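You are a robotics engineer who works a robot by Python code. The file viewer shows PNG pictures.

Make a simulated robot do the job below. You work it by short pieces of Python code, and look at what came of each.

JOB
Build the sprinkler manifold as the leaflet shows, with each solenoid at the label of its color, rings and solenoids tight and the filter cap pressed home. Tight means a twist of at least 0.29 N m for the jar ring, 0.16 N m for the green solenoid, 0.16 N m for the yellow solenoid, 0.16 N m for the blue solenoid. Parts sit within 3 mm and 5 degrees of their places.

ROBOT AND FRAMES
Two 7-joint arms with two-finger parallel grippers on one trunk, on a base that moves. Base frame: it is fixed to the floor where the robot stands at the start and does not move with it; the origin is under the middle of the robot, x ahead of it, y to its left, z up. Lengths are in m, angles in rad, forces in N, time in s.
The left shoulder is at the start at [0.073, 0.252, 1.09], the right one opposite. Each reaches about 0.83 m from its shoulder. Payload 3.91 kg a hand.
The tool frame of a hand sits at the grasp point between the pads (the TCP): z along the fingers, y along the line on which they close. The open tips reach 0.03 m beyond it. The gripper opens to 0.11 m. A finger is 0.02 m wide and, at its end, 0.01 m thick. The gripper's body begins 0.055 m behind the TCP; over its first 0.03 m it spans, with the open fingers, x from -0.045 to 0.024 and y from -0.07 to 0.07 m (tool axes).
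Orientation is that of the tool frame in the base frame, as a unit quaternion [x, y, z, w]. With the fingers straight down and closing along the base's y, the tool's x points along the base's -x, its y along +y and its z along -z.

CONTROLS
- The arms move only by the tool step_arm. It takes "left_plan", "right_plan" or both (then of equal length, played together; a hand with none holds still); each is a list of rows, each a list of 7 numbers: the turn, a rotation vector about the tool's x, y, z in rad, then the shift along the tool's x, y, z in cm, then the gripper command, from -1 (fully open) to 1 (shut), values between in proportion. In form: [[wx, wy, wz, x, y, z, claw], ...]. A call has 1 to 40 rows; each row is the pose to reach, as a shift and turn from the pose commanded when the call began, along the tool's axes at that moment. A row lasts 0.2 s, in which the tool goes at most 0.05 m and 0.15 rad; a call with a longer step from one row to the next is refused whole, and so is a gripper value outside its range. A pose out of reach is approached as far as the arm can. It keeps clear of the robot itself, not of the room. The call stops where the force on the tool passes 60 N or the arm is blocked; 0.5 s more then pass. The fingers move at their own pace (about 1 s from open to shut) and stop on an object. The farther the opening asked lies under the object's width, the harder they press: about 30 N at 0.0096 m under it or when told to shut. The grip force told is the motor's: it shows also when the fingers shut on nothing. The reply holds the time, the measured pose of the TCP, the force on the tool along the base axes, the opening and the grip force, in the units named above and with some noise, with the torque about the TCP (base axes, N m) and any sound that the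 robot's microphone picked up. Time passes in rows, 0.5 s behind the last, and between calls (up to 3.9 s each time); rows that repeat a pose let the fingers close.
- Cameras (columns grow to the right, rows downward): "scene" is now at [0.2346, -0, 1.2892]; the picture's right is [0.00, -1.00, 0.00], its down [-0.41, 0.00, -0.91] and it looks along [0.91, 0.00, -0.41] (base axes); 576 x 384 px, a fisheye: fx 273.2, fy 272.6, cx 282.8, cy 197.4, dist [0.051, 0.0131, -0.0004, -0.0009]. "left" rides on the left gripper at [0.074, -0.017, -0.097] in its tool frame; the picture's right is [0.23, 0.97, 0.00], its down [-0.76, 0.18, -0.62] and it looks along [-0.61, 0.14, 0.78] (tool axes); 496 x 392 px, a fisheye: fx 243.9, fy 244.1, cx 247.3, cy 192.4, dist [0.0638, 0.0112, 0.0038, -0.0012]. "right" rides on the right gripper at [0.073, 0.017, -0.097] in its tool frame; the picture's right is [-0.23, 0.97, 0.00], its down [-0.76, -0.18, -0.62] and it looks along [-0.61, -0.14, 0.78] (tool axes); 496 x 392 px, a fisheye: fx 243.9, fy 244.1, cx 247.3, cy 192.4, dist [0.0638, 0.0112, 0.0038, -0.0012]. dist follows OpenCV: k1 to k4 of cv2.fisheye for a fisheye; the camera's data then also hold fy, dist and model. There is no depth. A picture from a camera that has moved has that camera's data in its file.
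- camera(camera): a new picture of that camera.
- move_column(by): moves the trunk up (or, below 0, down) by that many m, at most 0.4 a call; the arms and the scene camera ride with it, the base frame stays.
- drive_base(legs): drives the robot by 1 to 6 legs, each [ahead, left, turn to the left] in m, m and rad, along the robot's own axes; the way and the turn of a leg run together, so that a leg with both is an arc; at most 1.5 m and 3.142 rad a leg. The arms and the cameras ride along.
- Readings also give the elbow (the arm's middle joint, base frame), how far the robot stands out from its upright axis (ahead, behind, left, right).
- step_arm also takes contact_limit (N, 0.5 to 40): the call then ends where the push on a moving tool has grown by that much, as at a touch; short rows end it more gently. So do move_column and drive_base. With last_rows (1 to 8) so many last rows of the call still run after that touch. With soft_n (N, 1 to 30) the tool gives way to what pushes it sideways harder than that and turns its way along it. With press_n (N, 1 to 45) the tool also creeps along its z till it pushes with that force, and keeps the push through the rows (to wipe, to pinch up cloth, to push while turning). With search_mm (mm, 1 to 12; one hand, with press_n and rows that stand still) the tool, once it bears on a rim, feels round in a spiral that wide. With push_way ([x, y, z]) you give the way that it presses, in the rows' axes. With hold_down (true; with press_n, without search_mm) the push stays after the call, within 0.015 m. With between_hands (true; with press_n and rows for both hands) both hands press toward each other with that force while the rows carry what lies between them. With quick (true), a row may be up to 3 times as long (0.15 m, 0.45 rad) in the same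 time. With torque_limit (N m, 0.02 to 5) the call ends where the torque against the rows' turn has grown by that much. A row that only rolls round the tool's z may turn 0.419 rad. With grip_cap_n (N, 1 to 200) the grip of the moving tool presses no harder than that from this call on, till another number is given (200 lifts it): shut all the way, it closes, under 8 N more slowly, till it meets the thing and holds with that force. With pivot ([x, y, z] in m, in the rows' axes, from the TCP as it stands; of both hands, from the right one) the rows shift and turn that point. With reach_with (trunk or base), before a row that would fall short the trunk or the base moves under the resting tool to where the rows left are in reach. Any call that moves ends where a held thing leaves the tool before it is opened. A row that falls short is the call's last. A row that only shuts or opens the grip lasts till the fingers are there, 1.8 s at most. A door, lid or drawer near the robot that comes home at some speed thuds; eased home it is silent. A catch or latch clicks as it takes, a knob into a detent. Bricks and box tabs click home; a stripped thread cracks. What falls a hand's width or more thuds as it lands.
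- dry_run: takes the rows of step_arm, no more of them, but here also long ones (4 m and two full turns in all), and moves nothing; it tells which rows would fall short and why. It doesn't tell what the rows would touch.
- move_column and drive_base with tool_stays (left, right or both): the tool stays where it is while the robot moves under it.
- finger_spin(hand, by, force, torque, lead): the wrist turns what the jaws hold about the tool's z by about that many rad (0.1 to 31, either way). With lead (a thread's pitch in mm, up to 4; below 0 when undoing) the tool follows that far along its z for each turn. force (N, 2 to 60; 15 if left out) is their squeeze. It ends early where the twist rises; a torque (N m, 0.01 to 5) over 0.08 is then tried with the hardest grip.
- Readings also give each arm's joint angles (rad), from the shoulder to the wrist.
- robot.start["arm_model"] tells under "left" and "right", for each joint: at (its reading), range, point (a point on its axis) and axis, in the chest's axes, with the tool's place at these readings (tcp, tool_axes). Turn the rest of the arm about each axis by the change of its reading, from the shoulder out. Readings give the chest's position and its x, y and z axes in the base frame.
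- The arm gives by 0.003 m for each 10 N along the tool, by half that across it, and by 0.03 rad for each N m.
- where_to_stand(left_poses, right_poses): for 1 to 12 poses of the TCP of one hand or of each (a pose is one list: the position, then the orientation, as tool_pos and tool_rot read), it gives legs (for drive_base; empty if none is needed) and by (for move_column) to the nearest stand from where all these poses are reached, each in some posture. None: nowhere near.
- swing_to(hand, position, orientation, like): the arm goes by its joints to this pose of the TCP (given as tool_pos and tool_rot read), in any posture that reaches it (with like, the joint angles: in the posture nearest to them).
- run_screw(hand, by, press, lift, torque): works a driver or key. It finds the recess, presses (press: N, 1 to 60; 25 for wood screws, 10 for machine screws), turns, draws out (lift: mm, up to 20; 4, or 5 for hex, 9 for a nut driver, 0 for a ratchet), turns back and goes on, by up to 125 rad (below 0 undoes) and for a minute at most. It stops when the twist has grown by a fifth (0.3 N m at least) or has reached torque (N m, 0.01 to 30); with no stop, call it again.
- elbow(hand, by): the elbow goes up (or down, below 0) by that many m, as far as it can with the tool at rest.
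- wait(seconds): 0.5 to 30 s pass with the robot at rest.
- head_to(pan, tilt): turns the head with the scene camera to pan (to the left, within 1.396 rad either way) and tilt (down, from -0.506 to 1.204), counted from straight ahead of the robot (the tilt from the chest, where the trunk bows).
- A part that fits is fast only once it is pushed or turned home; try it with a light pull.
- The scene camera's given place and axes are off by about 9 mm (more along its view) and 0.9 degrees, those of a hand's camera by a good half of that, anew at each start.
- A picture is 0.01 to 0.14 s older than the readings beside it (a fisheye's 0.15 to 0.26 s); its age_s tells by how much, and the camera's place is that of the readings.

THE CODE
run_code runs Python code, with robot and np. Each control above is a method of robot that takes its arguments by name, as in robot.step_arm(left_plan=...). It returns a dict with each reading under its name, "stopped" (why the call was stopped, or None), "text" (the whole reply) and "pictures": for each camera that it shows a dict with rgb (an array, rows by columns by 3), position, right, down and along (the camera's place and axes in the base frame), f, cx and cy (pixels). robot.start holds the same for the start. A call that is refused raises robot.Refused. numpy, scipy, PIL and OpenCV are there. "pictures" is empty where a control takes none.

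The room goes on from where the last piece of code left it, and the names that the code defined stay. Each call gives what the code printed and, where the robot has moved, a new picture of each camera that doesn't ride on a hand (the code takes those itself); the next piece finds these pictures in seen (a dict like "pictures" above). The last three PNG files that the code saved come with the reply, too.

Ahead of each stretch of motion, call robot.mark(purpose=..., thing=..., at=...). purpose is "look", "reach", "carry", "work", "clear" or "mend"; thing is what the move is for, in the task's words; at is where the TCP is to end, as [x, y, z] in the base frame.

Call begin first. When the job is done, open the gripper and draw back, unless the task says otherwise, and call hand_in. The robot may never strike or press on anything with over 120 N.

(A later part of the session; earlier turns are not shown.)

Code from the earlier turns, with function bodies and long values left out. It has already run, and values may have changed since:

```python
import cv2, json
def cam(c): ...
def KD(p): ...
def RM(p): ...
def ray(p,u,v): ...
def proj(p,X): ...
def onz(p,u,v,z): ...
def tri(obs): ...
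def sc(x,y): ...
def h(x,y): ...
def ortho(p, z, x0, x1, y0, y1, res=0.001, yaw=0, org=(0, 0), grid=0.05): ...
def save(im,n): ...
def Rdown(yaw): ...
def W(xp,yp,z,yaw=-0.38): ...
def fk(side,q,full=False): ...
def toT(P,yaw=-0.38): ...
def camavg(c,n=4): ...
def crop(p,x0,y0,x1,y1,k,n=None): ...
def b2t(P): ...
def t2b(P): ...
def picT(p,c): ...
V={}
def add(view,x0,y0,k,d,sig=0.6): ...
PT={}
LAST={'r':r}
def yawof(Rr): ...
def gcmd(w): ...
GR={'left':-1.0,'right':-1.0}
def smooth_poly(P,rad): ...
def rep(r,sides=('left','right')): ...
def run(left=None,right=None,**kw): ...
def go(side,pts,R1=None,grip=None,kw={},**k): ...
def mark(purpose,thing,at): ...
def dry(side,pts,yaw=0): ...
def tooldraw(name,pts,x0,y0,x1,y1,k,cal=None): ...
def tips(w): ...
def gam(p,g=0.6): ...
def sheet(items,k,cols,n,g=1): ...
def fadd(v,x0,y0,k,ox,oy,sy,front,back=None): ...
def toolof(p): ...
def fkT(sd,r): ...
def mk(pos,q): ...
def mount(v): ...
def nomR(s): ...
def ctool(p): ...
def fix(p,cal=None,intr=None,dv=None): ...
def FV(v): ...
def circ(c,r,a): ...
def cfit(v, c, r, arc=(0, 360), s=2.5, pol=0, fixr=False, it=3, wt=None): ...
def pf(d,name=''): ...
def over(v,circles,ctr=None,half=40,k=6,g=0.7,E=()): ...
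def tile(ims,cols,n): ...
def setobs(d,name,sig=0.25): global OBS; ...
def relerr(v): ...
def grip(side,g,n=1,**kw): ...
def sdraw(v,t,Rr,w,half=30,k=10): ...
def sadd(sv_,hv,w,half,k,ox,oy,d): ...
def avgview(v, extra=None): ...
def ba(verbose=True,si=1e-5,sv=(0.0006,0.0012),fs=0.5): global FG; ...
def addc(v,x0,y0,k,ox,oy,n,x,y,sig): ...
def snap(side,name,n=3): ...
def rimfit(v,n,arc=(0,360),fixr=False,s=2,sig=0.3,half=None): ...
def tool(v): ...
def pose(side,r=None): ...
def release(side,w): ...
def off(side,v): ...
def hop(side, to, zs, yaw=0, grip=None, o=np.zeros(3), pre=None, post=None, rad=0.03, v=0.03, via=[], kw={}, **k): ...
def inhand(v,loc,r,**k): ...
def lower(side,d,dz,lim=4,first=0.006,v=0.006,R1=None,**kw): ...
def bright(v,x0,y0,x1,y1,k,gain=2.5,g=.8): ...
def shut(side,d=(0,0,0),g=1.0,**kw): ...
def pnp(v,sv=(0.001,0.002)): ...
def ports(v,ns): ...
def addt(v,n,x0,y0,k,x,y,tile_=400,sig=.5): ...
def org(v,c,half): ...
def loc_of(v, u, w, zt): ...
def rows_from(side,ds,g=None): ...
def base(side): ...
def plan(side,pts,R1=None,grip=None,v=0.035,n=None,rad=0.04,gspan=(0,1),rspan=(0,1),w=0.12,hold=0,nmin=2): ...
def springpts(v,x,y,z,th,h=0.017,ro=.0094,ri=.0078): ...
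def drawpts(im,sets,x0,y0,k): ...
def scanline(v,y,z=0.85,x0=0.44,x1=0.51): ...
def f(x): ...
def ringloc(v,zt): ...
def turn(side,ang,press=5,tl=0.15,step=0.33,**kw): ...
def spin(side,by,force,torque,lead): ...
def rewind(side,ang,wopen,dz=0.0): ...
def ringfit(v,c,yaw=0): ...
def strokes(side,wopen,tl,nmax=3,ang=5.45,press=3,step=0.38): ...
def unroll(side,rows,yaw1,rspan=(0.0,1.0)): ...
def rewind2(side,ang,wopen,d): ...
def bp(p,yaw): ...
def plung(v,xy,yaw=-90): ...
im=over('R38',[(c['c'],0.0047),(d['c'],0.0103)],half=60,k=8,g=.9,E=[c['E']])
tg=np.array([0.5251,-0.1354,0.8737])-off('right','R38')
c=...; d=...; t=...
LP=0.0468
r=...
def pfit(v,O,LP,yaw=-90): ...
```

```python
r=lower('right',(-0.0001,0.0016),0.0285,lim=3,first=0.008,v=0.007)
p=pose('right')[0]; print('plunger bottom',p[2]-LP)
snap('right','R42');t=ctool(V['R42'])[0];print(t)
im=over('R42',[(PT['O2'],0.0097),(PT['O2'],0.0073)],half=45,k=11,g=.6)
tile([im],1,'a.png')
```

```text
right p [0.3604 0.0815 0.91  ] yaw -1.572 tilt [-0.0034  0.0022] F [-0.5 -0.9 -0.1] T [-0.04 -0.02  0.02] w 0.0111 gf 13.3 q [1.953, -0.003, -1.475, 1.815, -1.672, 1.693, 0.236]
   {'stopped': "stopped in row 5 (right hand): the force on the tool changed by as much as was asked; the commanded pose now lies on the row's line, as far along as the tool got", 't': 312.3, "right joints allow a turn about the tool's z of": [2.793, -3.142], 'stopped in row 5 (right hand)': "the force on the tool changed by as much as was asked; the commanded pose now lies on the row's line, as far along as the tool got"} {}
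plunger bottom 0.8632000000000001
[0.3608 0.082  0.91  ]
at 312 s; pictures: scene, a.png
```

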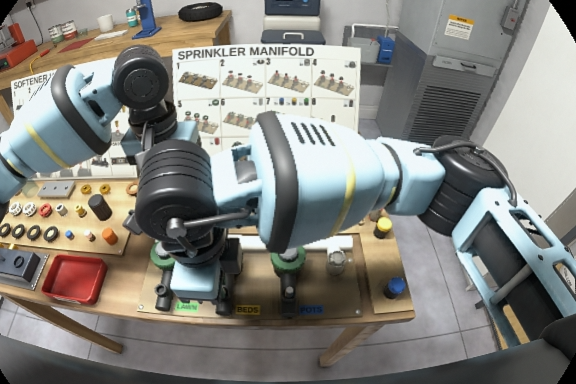

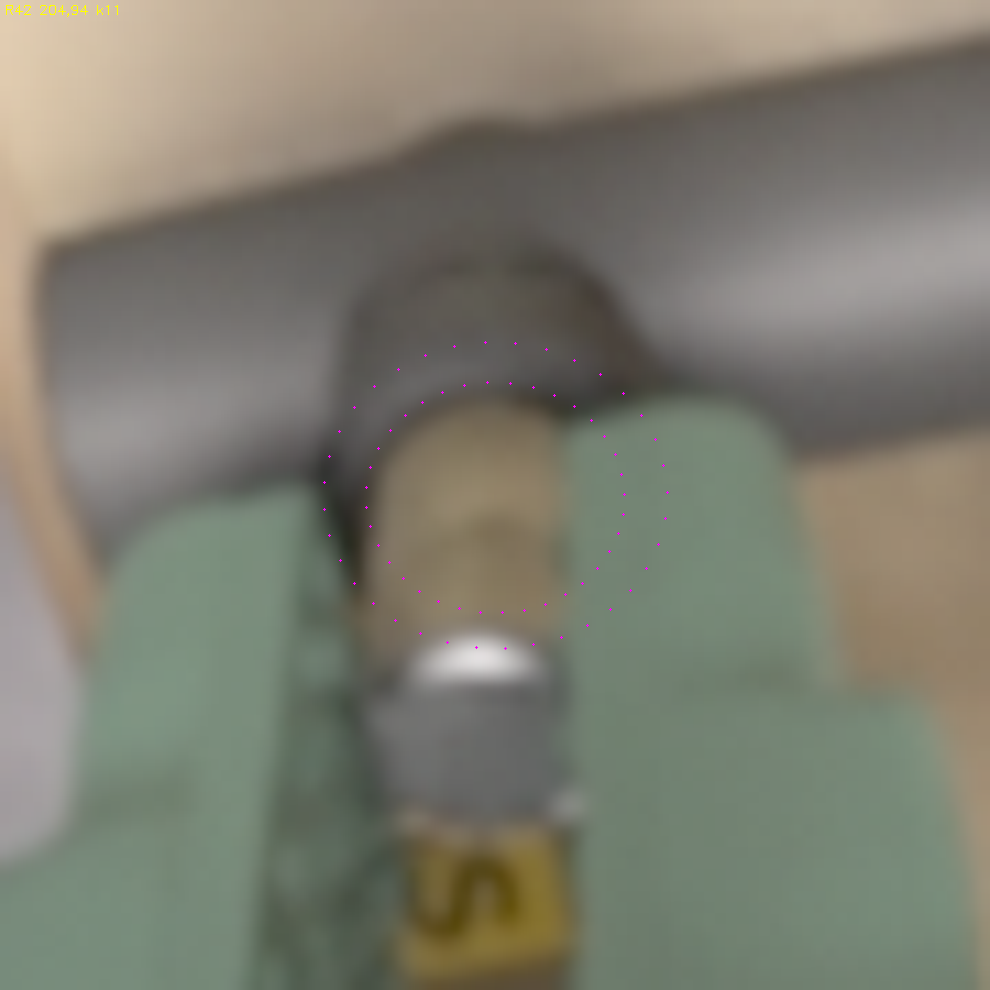

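```python
v='R42'
a=cfit(v,PT['O2'],0.0073,pol=1,s=1.5,arc=(55,185),fixr=True);pf(a,'port inner')
t,Rr=tool(v)
b=cfit(v,t+[0,-0.0005,-LP],0.006,pol=-1,s=1.2,arc=(60,170),fixr=True,wt=[1,0,-1]);pf(b,'bottom')
im=over(v,[(a['c'],0.010),(a['c'],0.0073),(b['c'],0.006)],half=25,k=20,g=.5,E=[a['E'],b['E']])
tile([im],1,'a.png')
r=robot.wait(seconds=0.5);LAST['r']=r;rep(r,['right'])
```

```text
port inner R42 c [0.3604 0.0807 0.8629] r 7.30 rms 0.14 n 19/26
bottom R42 c [0.3604 0.0808 0.8632] r 6.00 rms 0.29 n 19/22
right p [0.3604 0.0815 0.91  ] yaw -1.572 tilt [-0.0034  0.0022] F [ 0.2 -0.5 -0.9] T [-0.05 -0.03  0.03] w 0.0111 gf 13.4 q [1.953, -0.003, -1.475, 1.815, -1.672, 1.693, 0.236]
   {'stopped': None, 't': 312.8} {'left_mean force': [0.45, 0.17, 0.06], 'right_mean force': [-0.14, -0.44, 0.21]}
at 313 s; pictures: scene, a.png
```

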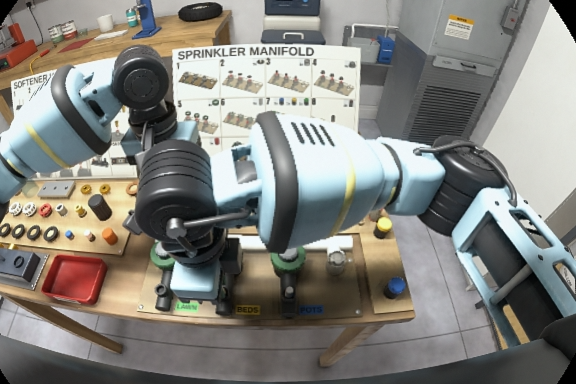

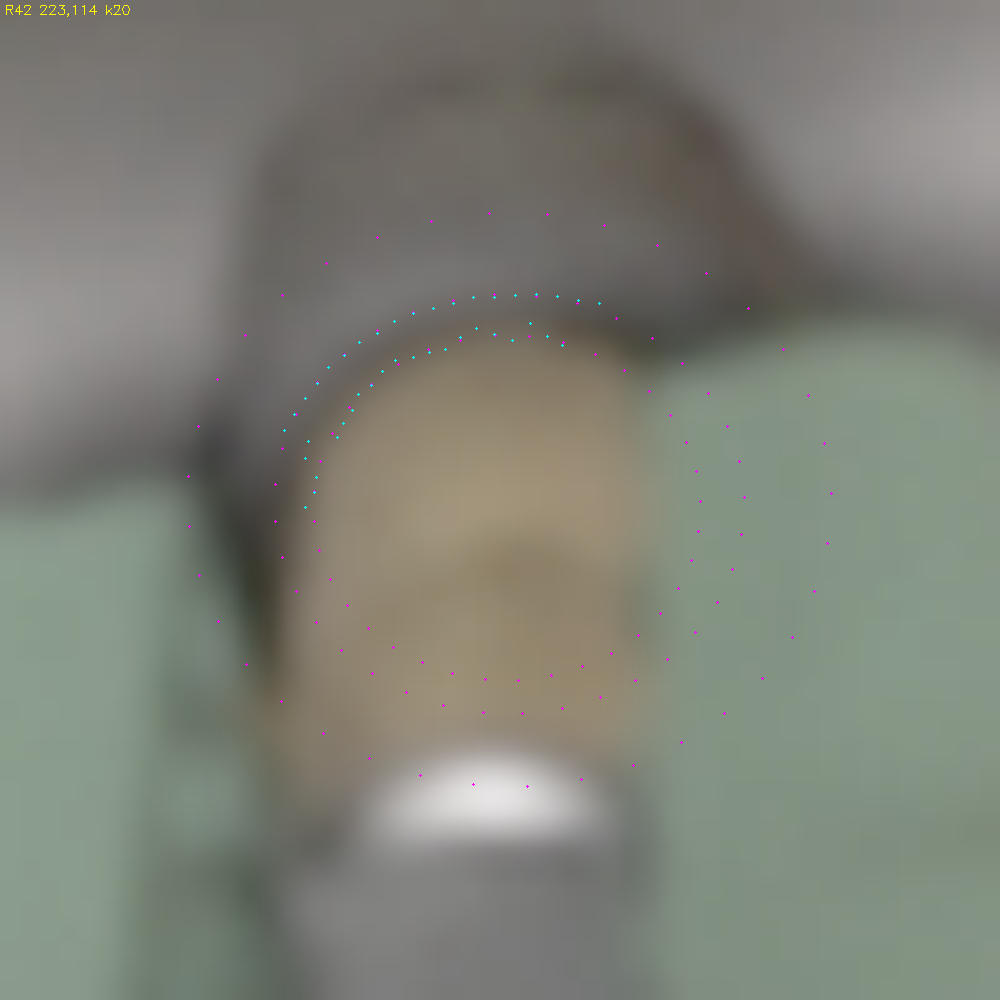

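```python
d=np.array([0.0,-0.0007,0])
r=run(right=rows_from('right',[d+[0,0,.0003],d+[0,0,-.002],d+[0,0,-.0045],d+[0,0,-.007],d+[0,0,-.0095],d+[0,0,-.012]]),contact_limit=3)
p=pose('right')[0]; print('plunger bottom',p[2]-LP)
snap('right','R43');t=ctool(V['R43'])[0];print(t)
im=over('R43',[(PT['O2'],0.0097),(PT['O2'],0.0073)],half=45,k=11,g=.6)
tile([im],1,'a.png')
```

```text
right p [0.3611 0.0827 0.8998] yaw -1.572 tilt [-0.0034  0.0022] F [ 1.  -0.3  0.8] T [-0.01 -0.05  0.02] w 0.0111 gf 13.7 q [1.937, 0.0, -1.492, 1.819, -1.691, 1.679, 0.234]
   {'stopped': "stopped in row 6 (right hand): the force on the tool changed by as much as was asked; the commanded pose now lies on the row's line, as far along as the tool got", 't': 314.8, "right joints allow a turn about the tool's z of": [2.793, -3.142], 'stopped in row 6 (right hand)': "the force on the tool changed by as much as was asked; the commanded pose now lies on the row's line, as far along as the tool got"} {}
plunger bottom 0.8530000000000001
[0.361  0.082  0.9006]
at 315 s; pictures: scene, a.png
```

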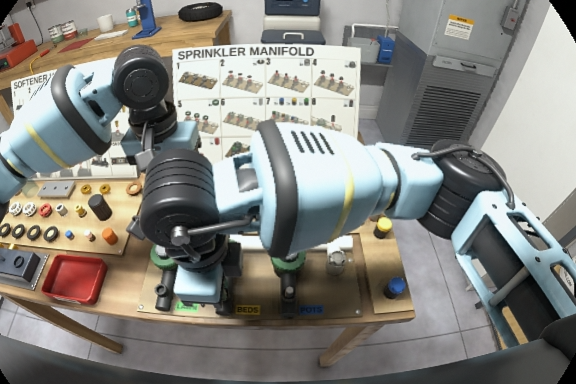

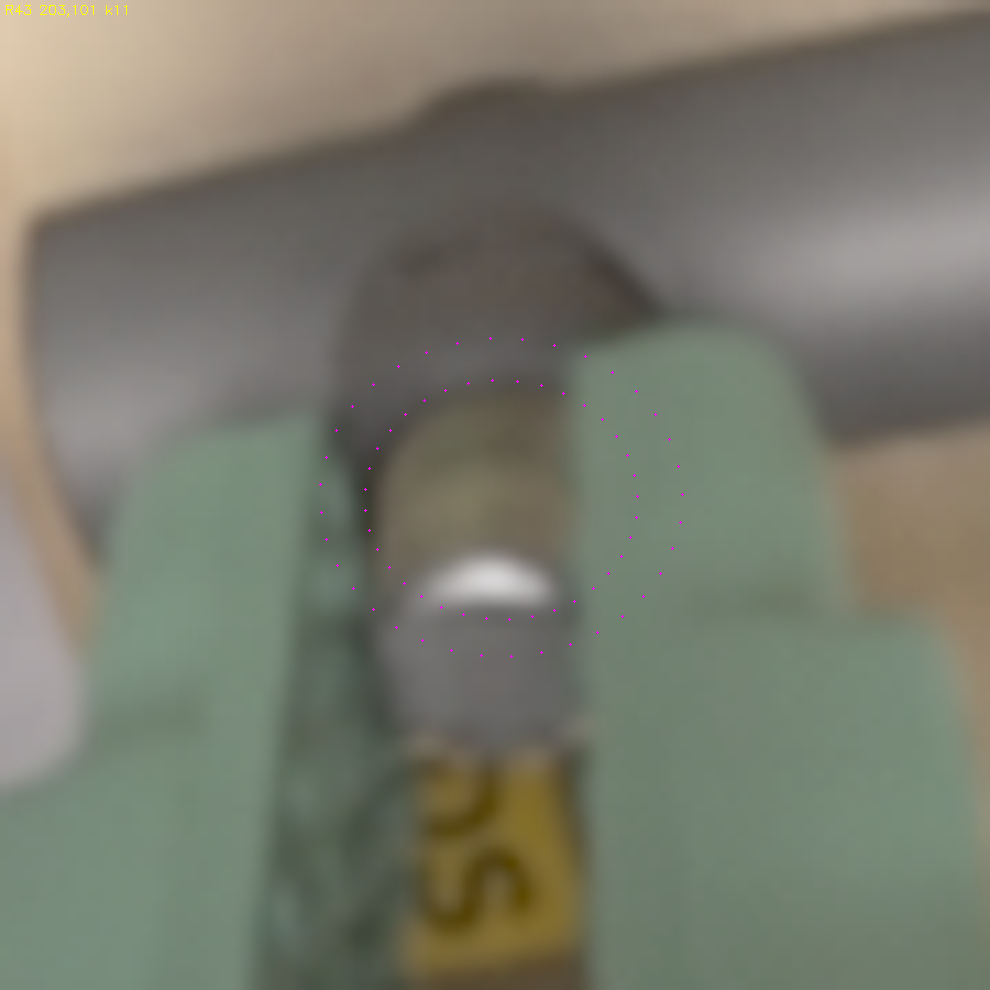

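```python
g0=GR['right'];GR['right']=gcmd(0.026)
n=28
rr=plan('right',[[0.361,0.082,0.934],[0.3681,-0.206,0.934],[0.3681,-0.206,0.908]],1.0,gcmd(0.044),n=n,rad=.025,gspan=(.3,.8),rspan=(.06,.97))
GR['right']=g0
rr=[[0,0,0,0,0,0,gcmd(0.026)]]+rr
ll=plan('left',[[0.5248,-0.096,0.94],[0.5248,-0.096,0.901]],0,gcmd(0.026),n=n-8,rad=.03)
ll=[[0,0,0,0,0,0,GR['left']]]*9+ll
A=np.array(rr);print(np.abs(np.diff(A[:,2])).max())
print(robot.dry_run(left_plan=ll,right_plan=rr)['text'])
```

```text
0.13458070713935655
every row is in reach
at 315 s; pictures: scene
```

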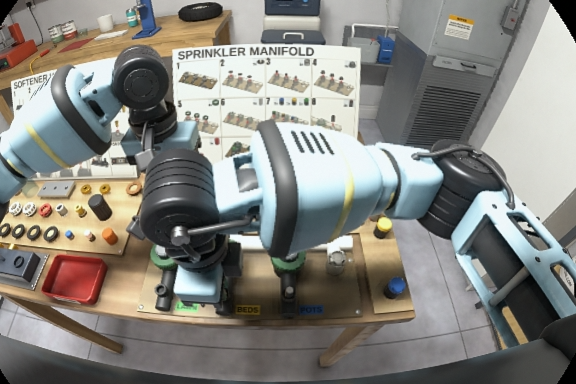

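```python
mark('reach','third plunger (left hand) and blue solenoid (right hand)',[0.5248,-0.096,0.875])
r=run(left=ll,right=rr)
snap('left','L43');snap('right','R44')
print(ctool(V['L43'])[0],ctool(V['R44'])[0])
c,d=plung('L43',(0.5248,-0.096),yaw=0)
im=over('L43',[(c['c'],0.0047),(d['c'],0.0103)],half=50,k=8,g=.9,E=[c['E']])
im2=over('R44',[(np.array([0.3681,-0.206,0.8625]),0.014),(np.array([0.3681,-0.206,0.8285]),0.014)],half=50,k=8,g=.7)
tile([im,im2],2,'a.png')
```

```text
left p [ 0.5247 -0.097   0.8991] yaw 0.003 tilt [-0.0052  0.005 ] F [1.1 0.4 0.7] T [ 0.01 -0.   -0.02] w 0.027 gf 0.1 q [1.939, -0.119, -1.414, 1.14, 1.37, -1.674, 1.239]
right p [ 0.3686 -0.2079  0.9088] yaw 1.000 tilt [0.0015 0.0013] F [-0.2 -0.1 -0.4] T [-0.03  0.01  0.  ] w 0.044 gf 0.1 q [1.876, 0.941, -1.374, 2.365, -1.635, 1.676, -2.735]
   {'stopped': None, 't': 321.2, "left joints allow a turn about the tool's z of": [4.189, -1.745], "right joints allow a turn about the tool's z of": [5.76, -0.175]} {}
[ 0.5252 -0.0971  0.8995] [ 0.3684 -0.2073  0.9088]
top L43 c [ 0.5254 -0.0956  0.8565] r 4.70 rms 0.30 n 33/72
collar L43 c [ 0.5236 -0.0966  0.8285] r 10.30 rms 0.72 n 8/28
at 321 s; pictures: scene, a.png
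```

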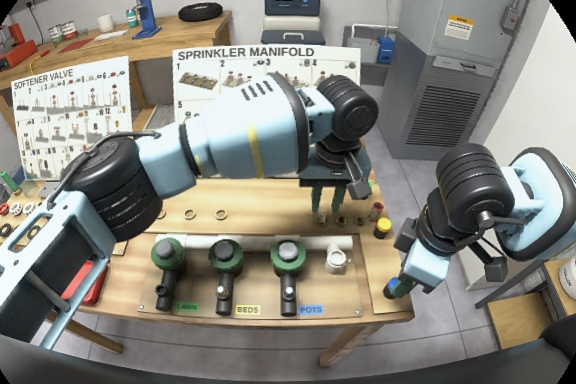

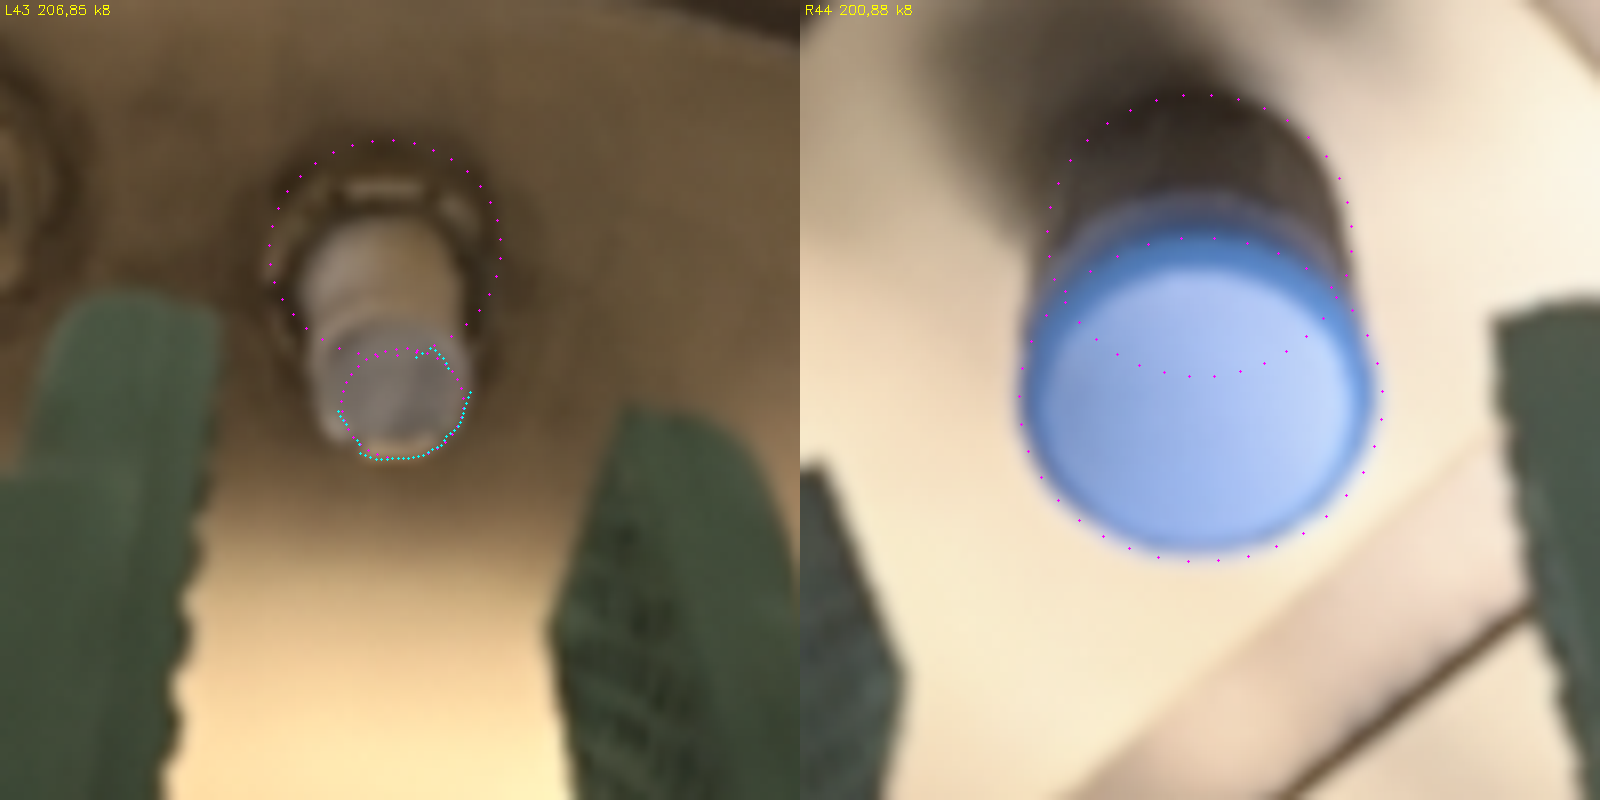

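```python
cP=onz(FV('L43'),206+391/8-.5,85+381/8-.5,0.8565);print('P1',cP,'tool',tool('L43')[0],off('left','L43'))
def solfit(v,c,yaw):
    y_=np.degrees(yaw)+180
    a=cfit(v,c,0.0120,pol=-1,s=2.5,wt=[1,0,0],arc=(y_-110,y_+110));pf(a,'top flat')
    b=cfit(v,[c[0],c[1],0.8285],0.014,pol=1,s=2.5,arc=(y_-20,y_+80),fixr=True);pf(b,'base')
    o=cfit(v,[c[0],c[1],c[2]-0.0015],0.014,pol=0,s=2.5,arc=(y_+80,y_+280));pf(o,'outer far')
    return a,b,o
a,b,o=solfit('R44',[0.3681,-0.206,0.8625],1.0)
print('tool',tool('R44')[0],off('right','R44'))
tile([over('R44',[(a['c'],a['r']),(b['c'],b['r']),(o['c'],o['r'])],half=50,k=9,g=.6,E=[a['E'],b['E'],o['E']])],1,'a.png')
```

```text
P1 [ 0.5236 -0.0969  0.8565] tool [ 0.5252 -0.0971  0.8995] [ 0.0005 -0.0001  0.0004]
top flat R44 c [ 0.3685 -0.2059  0.8625] r 11.67 rms 0.14 n 44/44
base R44 c [ 0.3675 -0.2068  0.8285] r 14.00 rms 0.22 n 12/20
outer far R44 c [ 0.3686 -0.206   0.861 ] r 13.97 rms 0.14 n 41/41
tool [ 0.3684 -0.2073  0.9088] [-0.0002  0.0006 -0.    ]
at 321 s; pictures: a.png
```

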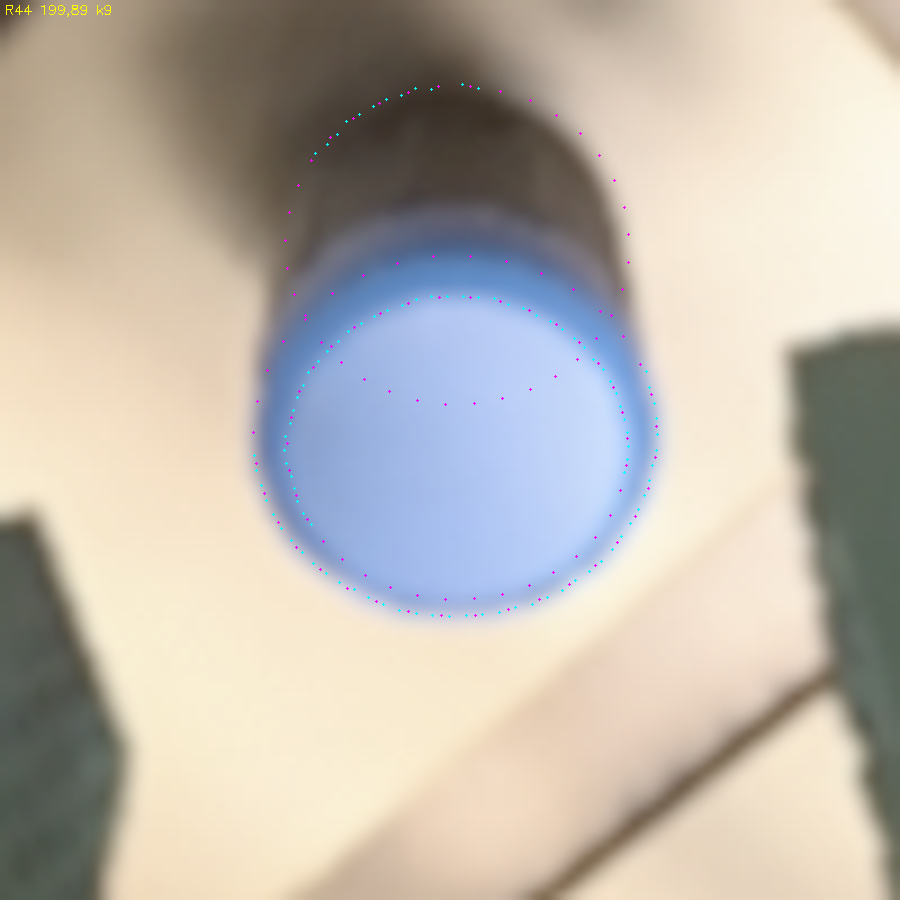

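```python
tl_=np.array([0.5240,-0.0966,0.874])-off('left','L43');tr_=np.array([0.3685,-0.2058,0.875])-off('right','R44')
ll=plan('left',[tl_+[0,0,.018],tl_],0,n=5,rad=.005,rspan=(0,.4));rr=plan('right',[tr_+[0,0,.022],tr_],1.0,n=5,rad=.005,rspan=(0,.4))
r=run(left=ll,right=rr,contact_limit=4)
snap('left','L44');snap('right','R45')
print(ctool(V['L44'])[0],ctool(V['R45'])[0])
a,b,o=solfit('R45',[0.3685,-0.206,0.8625],1.0)
t,Rr=tool('R45');print('loc',Rr.inv().apply(a['c']-t))
im=over('L44',[(cP,0.0047),(cP*[1,1,0]+[0,0,.8285],0.0103)],half=50,k=8,g=.7)
tile([im,over('R45',[(a['c'],a['r']),(o['c'],o['r'])],half=50,k=8,g=.6)],2,'a.png')
```

```text
left p [ 0.5229 -0.0952  0.8742] yaw -0.001 tilt [ 0.0067 -0.0026] F [-0.  -0.2  0.4] T [-0.01  0.02 -0.01] w 0.027 gf 0.1 q [1.922, -0.103, -1.456, 1.162, 1.365, -1.62, 1.25]
right p [ 0.3672 -0.206   0.8759] yaw 1.000 tilt [0.0015 0.0013] F [ 0.4 -0.6 -0.7] T [-0.04  0.01  0.01] w 0.044 gf 0.1 q [1.812, 0.937, -1.414, 2.361, -1.731, 1.637, -2.737]
   {'stopped': None, 't': 323.2, "left joints allow a turn about the tool's z of": [4.189, -1.745], "right joints allow a turn about the tool's z of": [5.76, -0.175]} {}
[ 0.5231 -0.0951  0.8743] [ 0.3672 -0.2052  0.8755]
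top flat R45 c [ 0.3693 -0.2053  0.8625] r 11.71 rms 0.18 n 26/44
base R45 c [ 0.3671 -0.2059  0.8285] r 14.00 rms 0.44 n 11/20
outer far R45 c [ 0.3695 -0.2057  0.861 ] r 14.19 rms 0.15 n 40/41
loc [-0.0011 -0.0018  0.013 ]
at 323 s; pictures: scene, a.png
```

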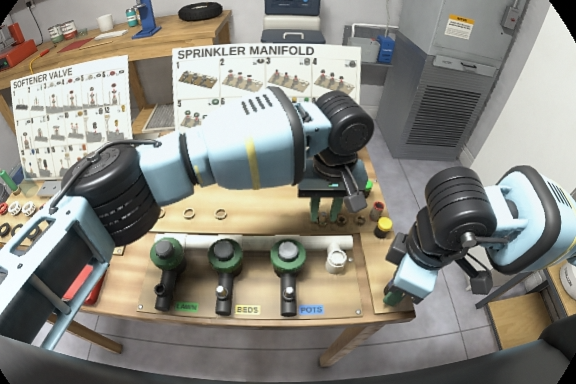

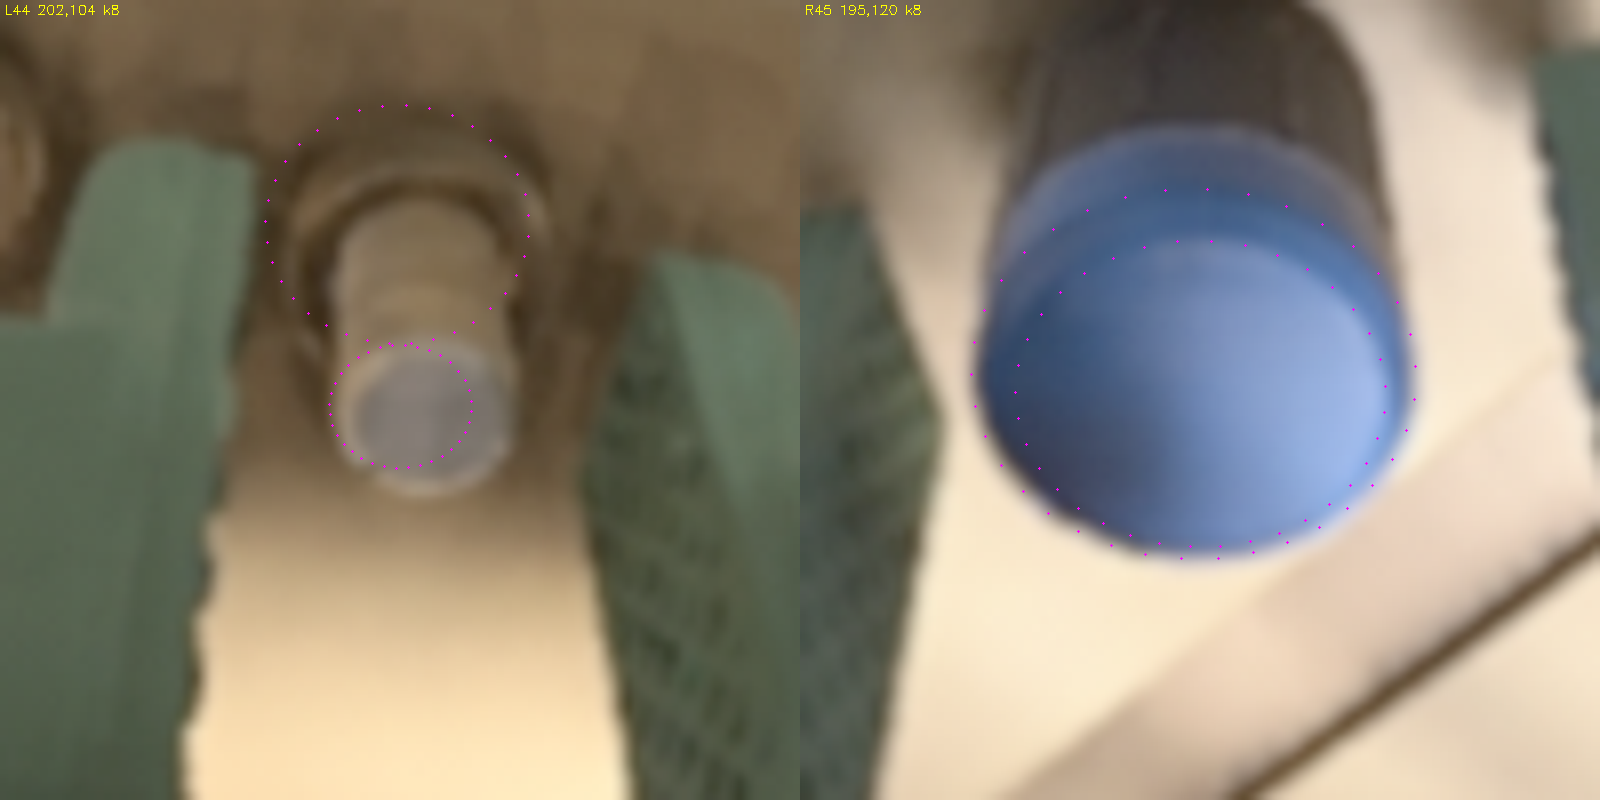

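```python
cP=onz(FV('L44'),202+425/8-.5,104+420/8-.5,0.8565);dl=cP-tool('L44')[0];dl[2]=0;print(dl)
dr=np.array([0.0017,-0.0005,0])
sl=[float(x) for x in pose('left')[1].inv().apply(dl*[0,.85,0])*100];sr=[float(x) for x in pose('right')[1].inv().apply(dr)*100]
r=run(left=[[0,0,0,*sl,GR['left']],[0,0,0,*sl,1.0]],right=[[0,0,0,*sr,GR['right']],[0,0,0,*sr,1.0]],grip_cap_n=15)
snap('left','L45');snap('right','R46')
print(ctool(V['L45'])[0],ctool(V['R46'])[0])
tile([np.array(crop(gam(V['L45'],.7),195,100,305,220,7)),np.array(crop(gam(V['R46'],.7),190,90,300,210,7))],2,'a.png')
```

```text
[ 0.001 -0.     0.   ]
left p [ 0.5229 -0.0951  0.8742] yaw 0.001 tilt [ 0.0048 -0.003 ] F [-0.5 -0.6 -0.4] T [ 0.02 -0.01  0.01] w 0.0107 gf 13.7 q [1.922, -0.103, -1.456, 1.162, 1.365, -1.62, 1.25]
right p [ 0.3693 -0.2053  0.8767] yaw 1.000 tilt [0.0015 0.0013] F [ 0.4  0.1 -0.1] T [-0.01  0.    0.03] w 0.0275 gf 14.9 q [1.813, 0.937, -1.412, 2.354, -1.728, 1.639, -2.744]
   {'stopped': None, 't': 324.7, "left joints allow a turn about the tool's z of": [4.189, -1.745], "right joints allow a turn about the tool's z of": [5.76, -0.175]} {}
[ 0.5231 -0.095   0.8742] [ 0.3698 -0.2048  0.8763]
at 325 s; pictures: scene, a.png
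```

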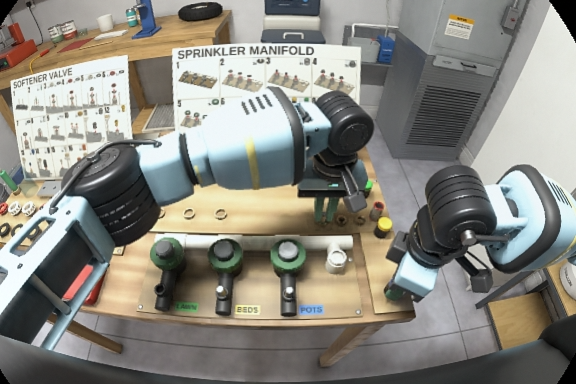

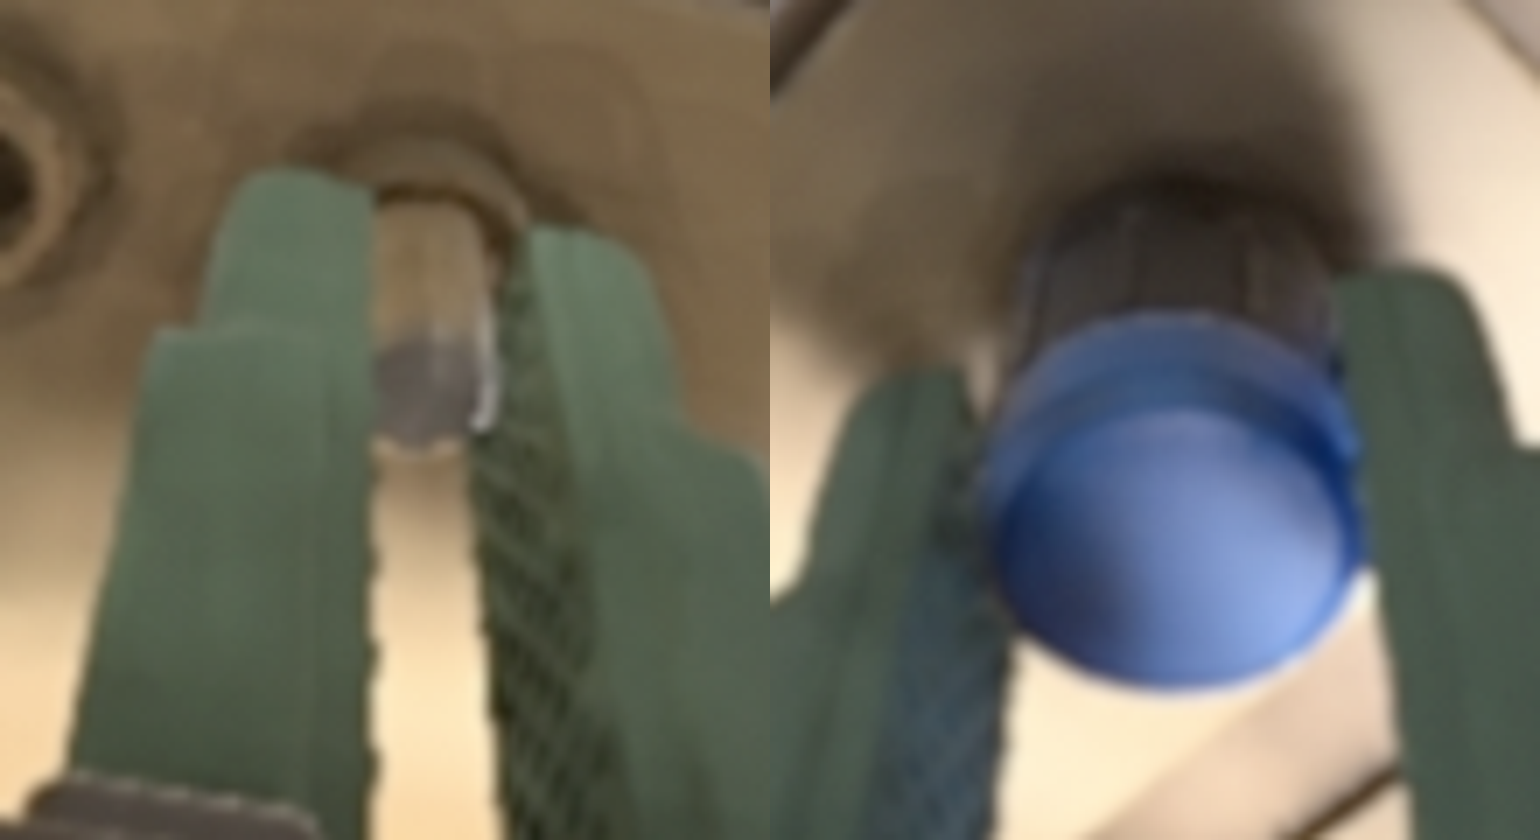

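```python
LP=0.8742-0.8285;LS=0.8765-0.8285
n=20
ll=plan('left',[[0.5229,-0.0951,0.935],[0.50,-0.055,0.949],[0.385,0.145,0.949],[0.3605,0.1857,0.945],[0.3605,0.1857,0.924]],0,n=n,rad=.025)
rr=plan('right',[[0.3693,-0.2053,0.946],[0.3607,-0.0244,0.946]],1.0,n=n-7,rad=.04)
rr=[[0,0,0,0,0,0,1.0]]*7+rr
print(robot.dry_run(left_plan=ll,right_plan=rr)['text'])
mark('carry','third plunger (left hand) and blue solenoid (right hand)',[0.3605,0.1857,0.90])
r=run(left=ll,right=rr)
snap('left','L46');snap('right','R47')
a,b=pfit('L46','O1',LP,yaw=0)
crop(gam(V['R47'],.6),130,0,370,240,4,'b.png')
```

```text
every row is in reach
left p [0.3636 0.1855 0.9228] yaw -0.012 tilt [-0.0004  0.002 ] F [ 0.9 -0.7 -0.5] T [ 0.02 -0.01 -0.01] w 0.0107 gf 12.7 q [1.906, 0.867, -1.351, 2.37, 1.552, -1.714, 1.48]
right p [ 0.3609 -0.0241  0.9445] yaw 1.000 tilt [ 0.0028 -0.0002] F [-0.2  0.   0. ] T [-0.01  0.03  0.01] w 0.0274 gf 14.7 q [1.99, 0.311, -1.395, 2.11, -1.571, 1.745, -2.351]
   {'stopped': None, 't': 329.0, "left joints allow a turn about the tool's z of": [4.363, -1.396], "right joints allow a turn about the tool's z of": [5.236, -0.524]} {}
port inner L46 c [0.3614 0.1852 0.8623] r 7.30 rms 0.30 n 29/32
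tool [0.3636 0.1857 0.9229] [-0.0006  0.0017 -1.    ]
bottom L46 c [0.3647 0.1855 0.8772] r 6.00 rms 0.13 n 19/23
shift [-0.0033 -0.0003]
at 329 s; pictures: scene, a.png, b.png
```

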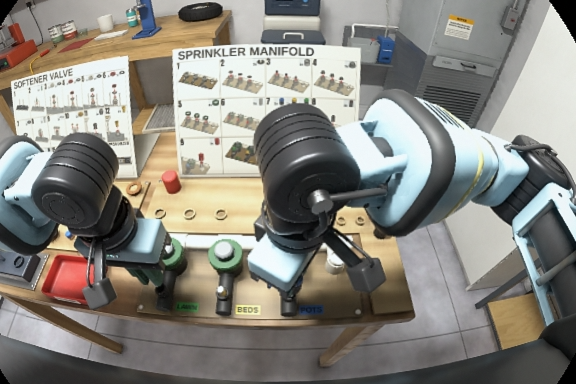

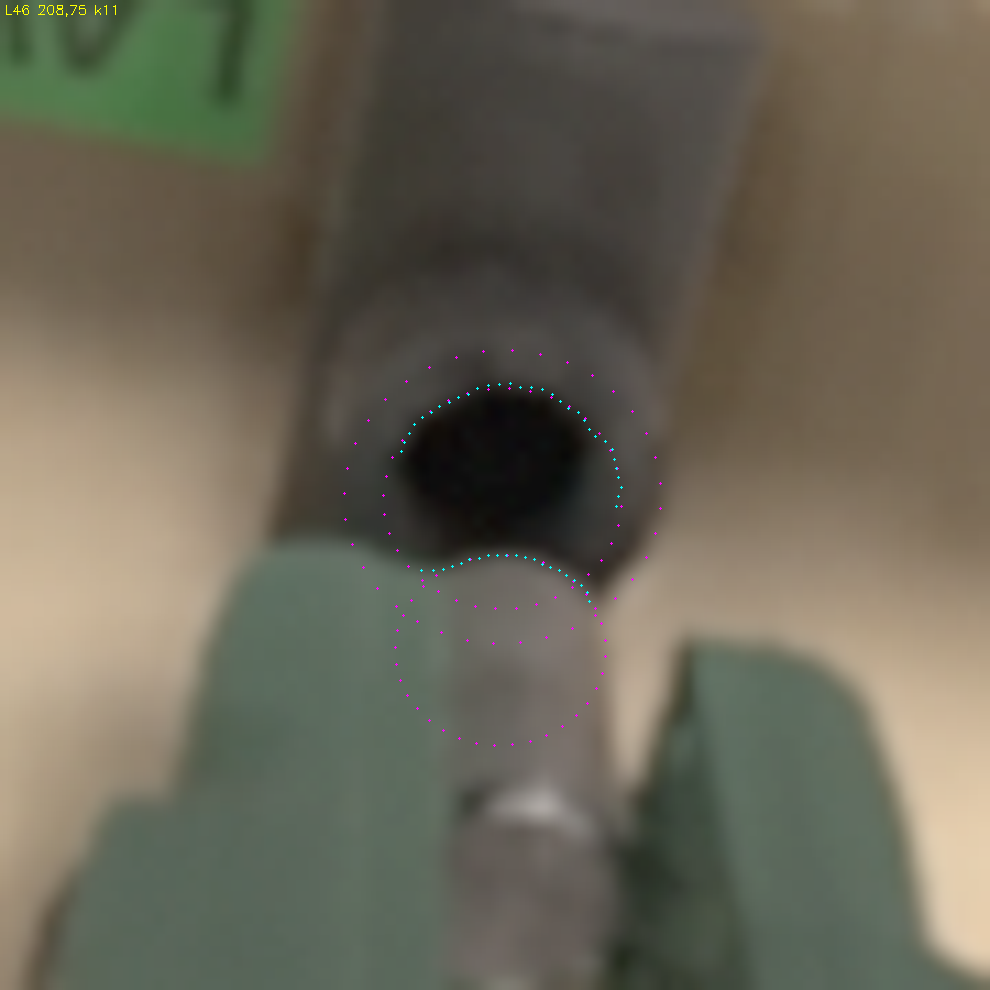

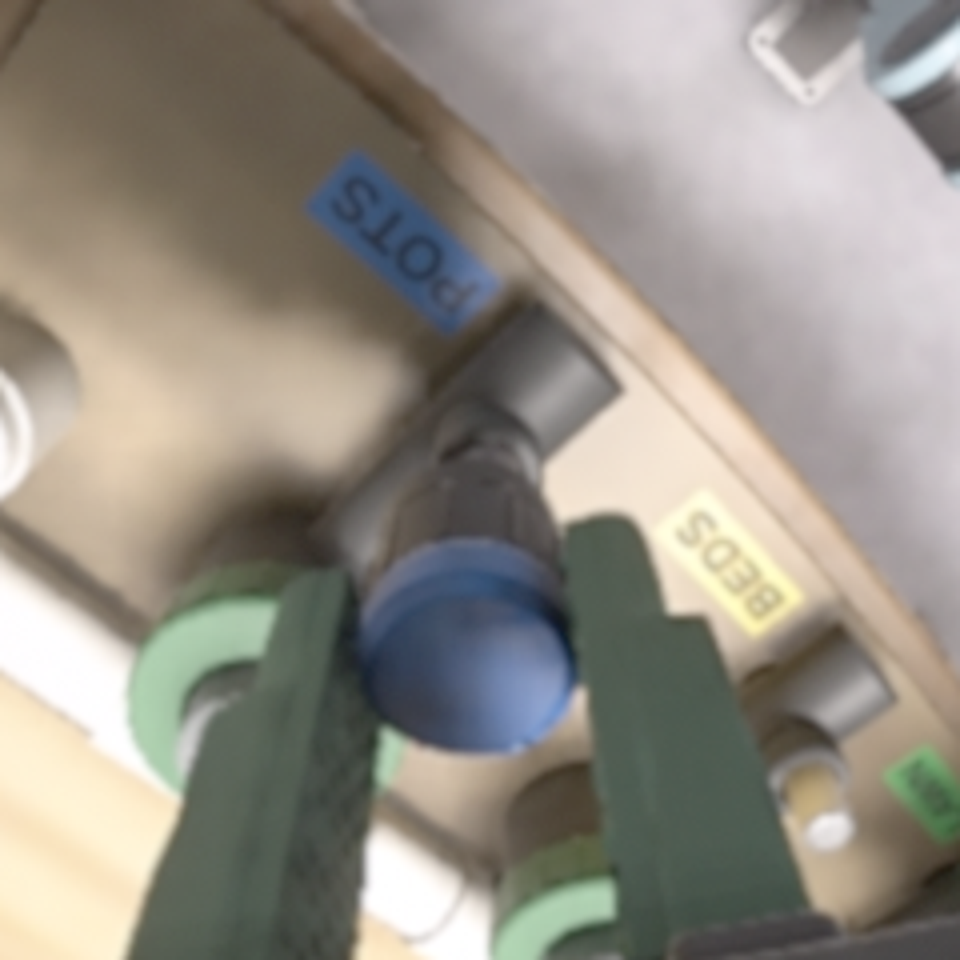

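```python
r=lower('left',(-0.0029,0.0),0.0275,lim=3,first=0.007,v=0.007)
p=pose('left')[0]; print('plunger bottom',p[2]-LP)
snap('left','L47');t=ctool(V['L47'])[0];print(t)
im=over('L47',[(PT['O1'],0.0097),(PT['O1'],0.0073)],half=40,k=12,g=.5)
tile([im],1,'a.png')
```

```text
left p [0.3593 0.1854 0.9096] yaw -0.012 tilt [0.0015 0.0024] F [ 0.2 -0.2 -0.1] T [-0.   -0.01 -0.02] w 0.0107 gf 13.2 q [1.868, 0.873, -1.37, 2.384, 1.503, -1.698, 1.485]
   {'stopped': "stopped in row 5 (left hand): the force on the tool changed by as much as was asked; the commanded pose now lies on the row's line, as far along as the tool got", 't': 330.6, "left joints allow a turn about the tool's z of": [4.363, -1.396], 'stopped in row 5 (left hand)': "the force on the tool changed by as much as was asked; the commanded pose now lies on the row's line, as far along as the tool got"} {}
plunger bottom 0.8639
[0.359  0.1857 0.9093]
at 331 s; pictures: scene, a.png
```

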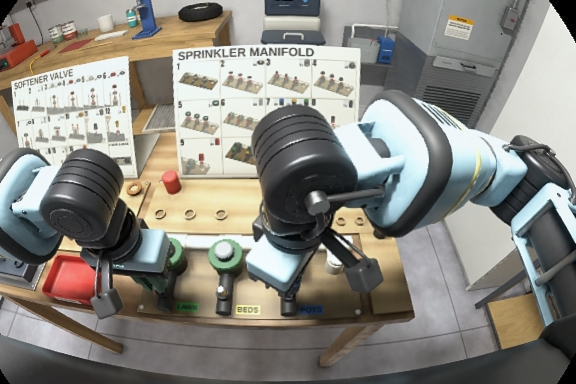

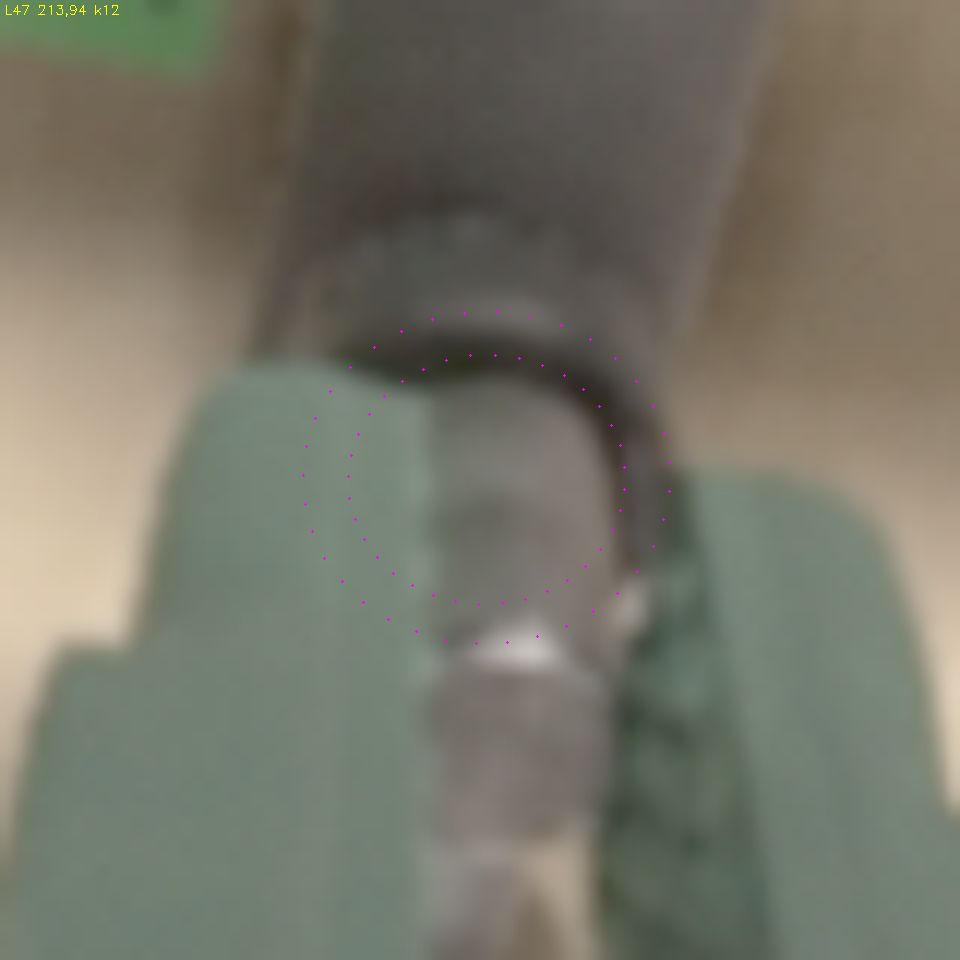

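```python
v='L47'
t,Rr=tool(v);print(t)
a2=cfit(v,PT['O1'],0.0097,pol=-1,s=2,arc=(100,200),fixr=True);pf(a2,'port outer')
b=cfit(v,t+[0.001,0,-LP],0.006,pol=-1,s=1.5,arc=(100,200),fixr=True);pf(b,'bottom')
# rectify both views on the board plane and register the label
def rect(v,z,x0,x1,y0,y1,s=0.00025):
    xs=np.arange(x0,x1,s);ys=np.arange(y0,y1,s);X,Y=np.meshgrid(xs,ys,indexing='ij')
    U=proj(FV(v),np.stack([X.ravel(),Y.ravel(),np.full(X.size,z)],1)).reshape(*X.shape,2).astype(np.float32)
    return cv2.remap(V[v]['rgb'],U[...,0],U[...,1],cv2.INTER_CUBIC)
def reg(v1,v2,z,box,m=0.004,s=0.00025):
    x0,x1,y0,y1=box
    A=rect(v1,z,x0,x1,y0,y1,s).astype(np.float32).mean(2);B=rect(v2,z,x0-m,x1+m,y0-m,y1+m,s).astype(np.float32).mean(2)
    hp=lambda I: np.log(I+5)-cv2.GaussianBlur(np.log(I+5),(0,0),10)
    c=cv2.matchTemplate(hp(B),hp(A),cv2.TM_CCOEFF_NORMED);i,j=np.unravel_index(c.argmax(),c.shape)
    return np.array([i*s-m,j*s-m]),float(c.max())
print(reg('L46','L47',0.8285,(0.310,0.338,0.125,0.168)))
A=rect('L46',0.8285,0.29,0.40,0.11,0.23);B=rect('L47',0.8285,0.29,0.40,0.11,0.23)
A2=rect('L46',0.8628,0.335,0.385,0.16,0.21,0.00011);B2=rect('L47',0.8628,0.335,0.385,0.16,0.21,0.00011)
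g=lambda I,q:((I/255.)**q*255).astype(np.uint8)
tile([g(A,.6),g(B,.6),g(A2,.5),g(B2,.5)],2,'a.png')
```

```text
[0.359  0.1857 0.9093]
port outer L47 c [0.3599 0.1846 0.8623] r 9.70 rms 0.22 n 9/20
bottom L47 c [0.3604 0.1859 0.8636] r 6.00 rms 0.16 n 20/20
(array([-0.0007,  0.0015]), 0.8134150505065918)
at 331 s; pictures: a.png
```

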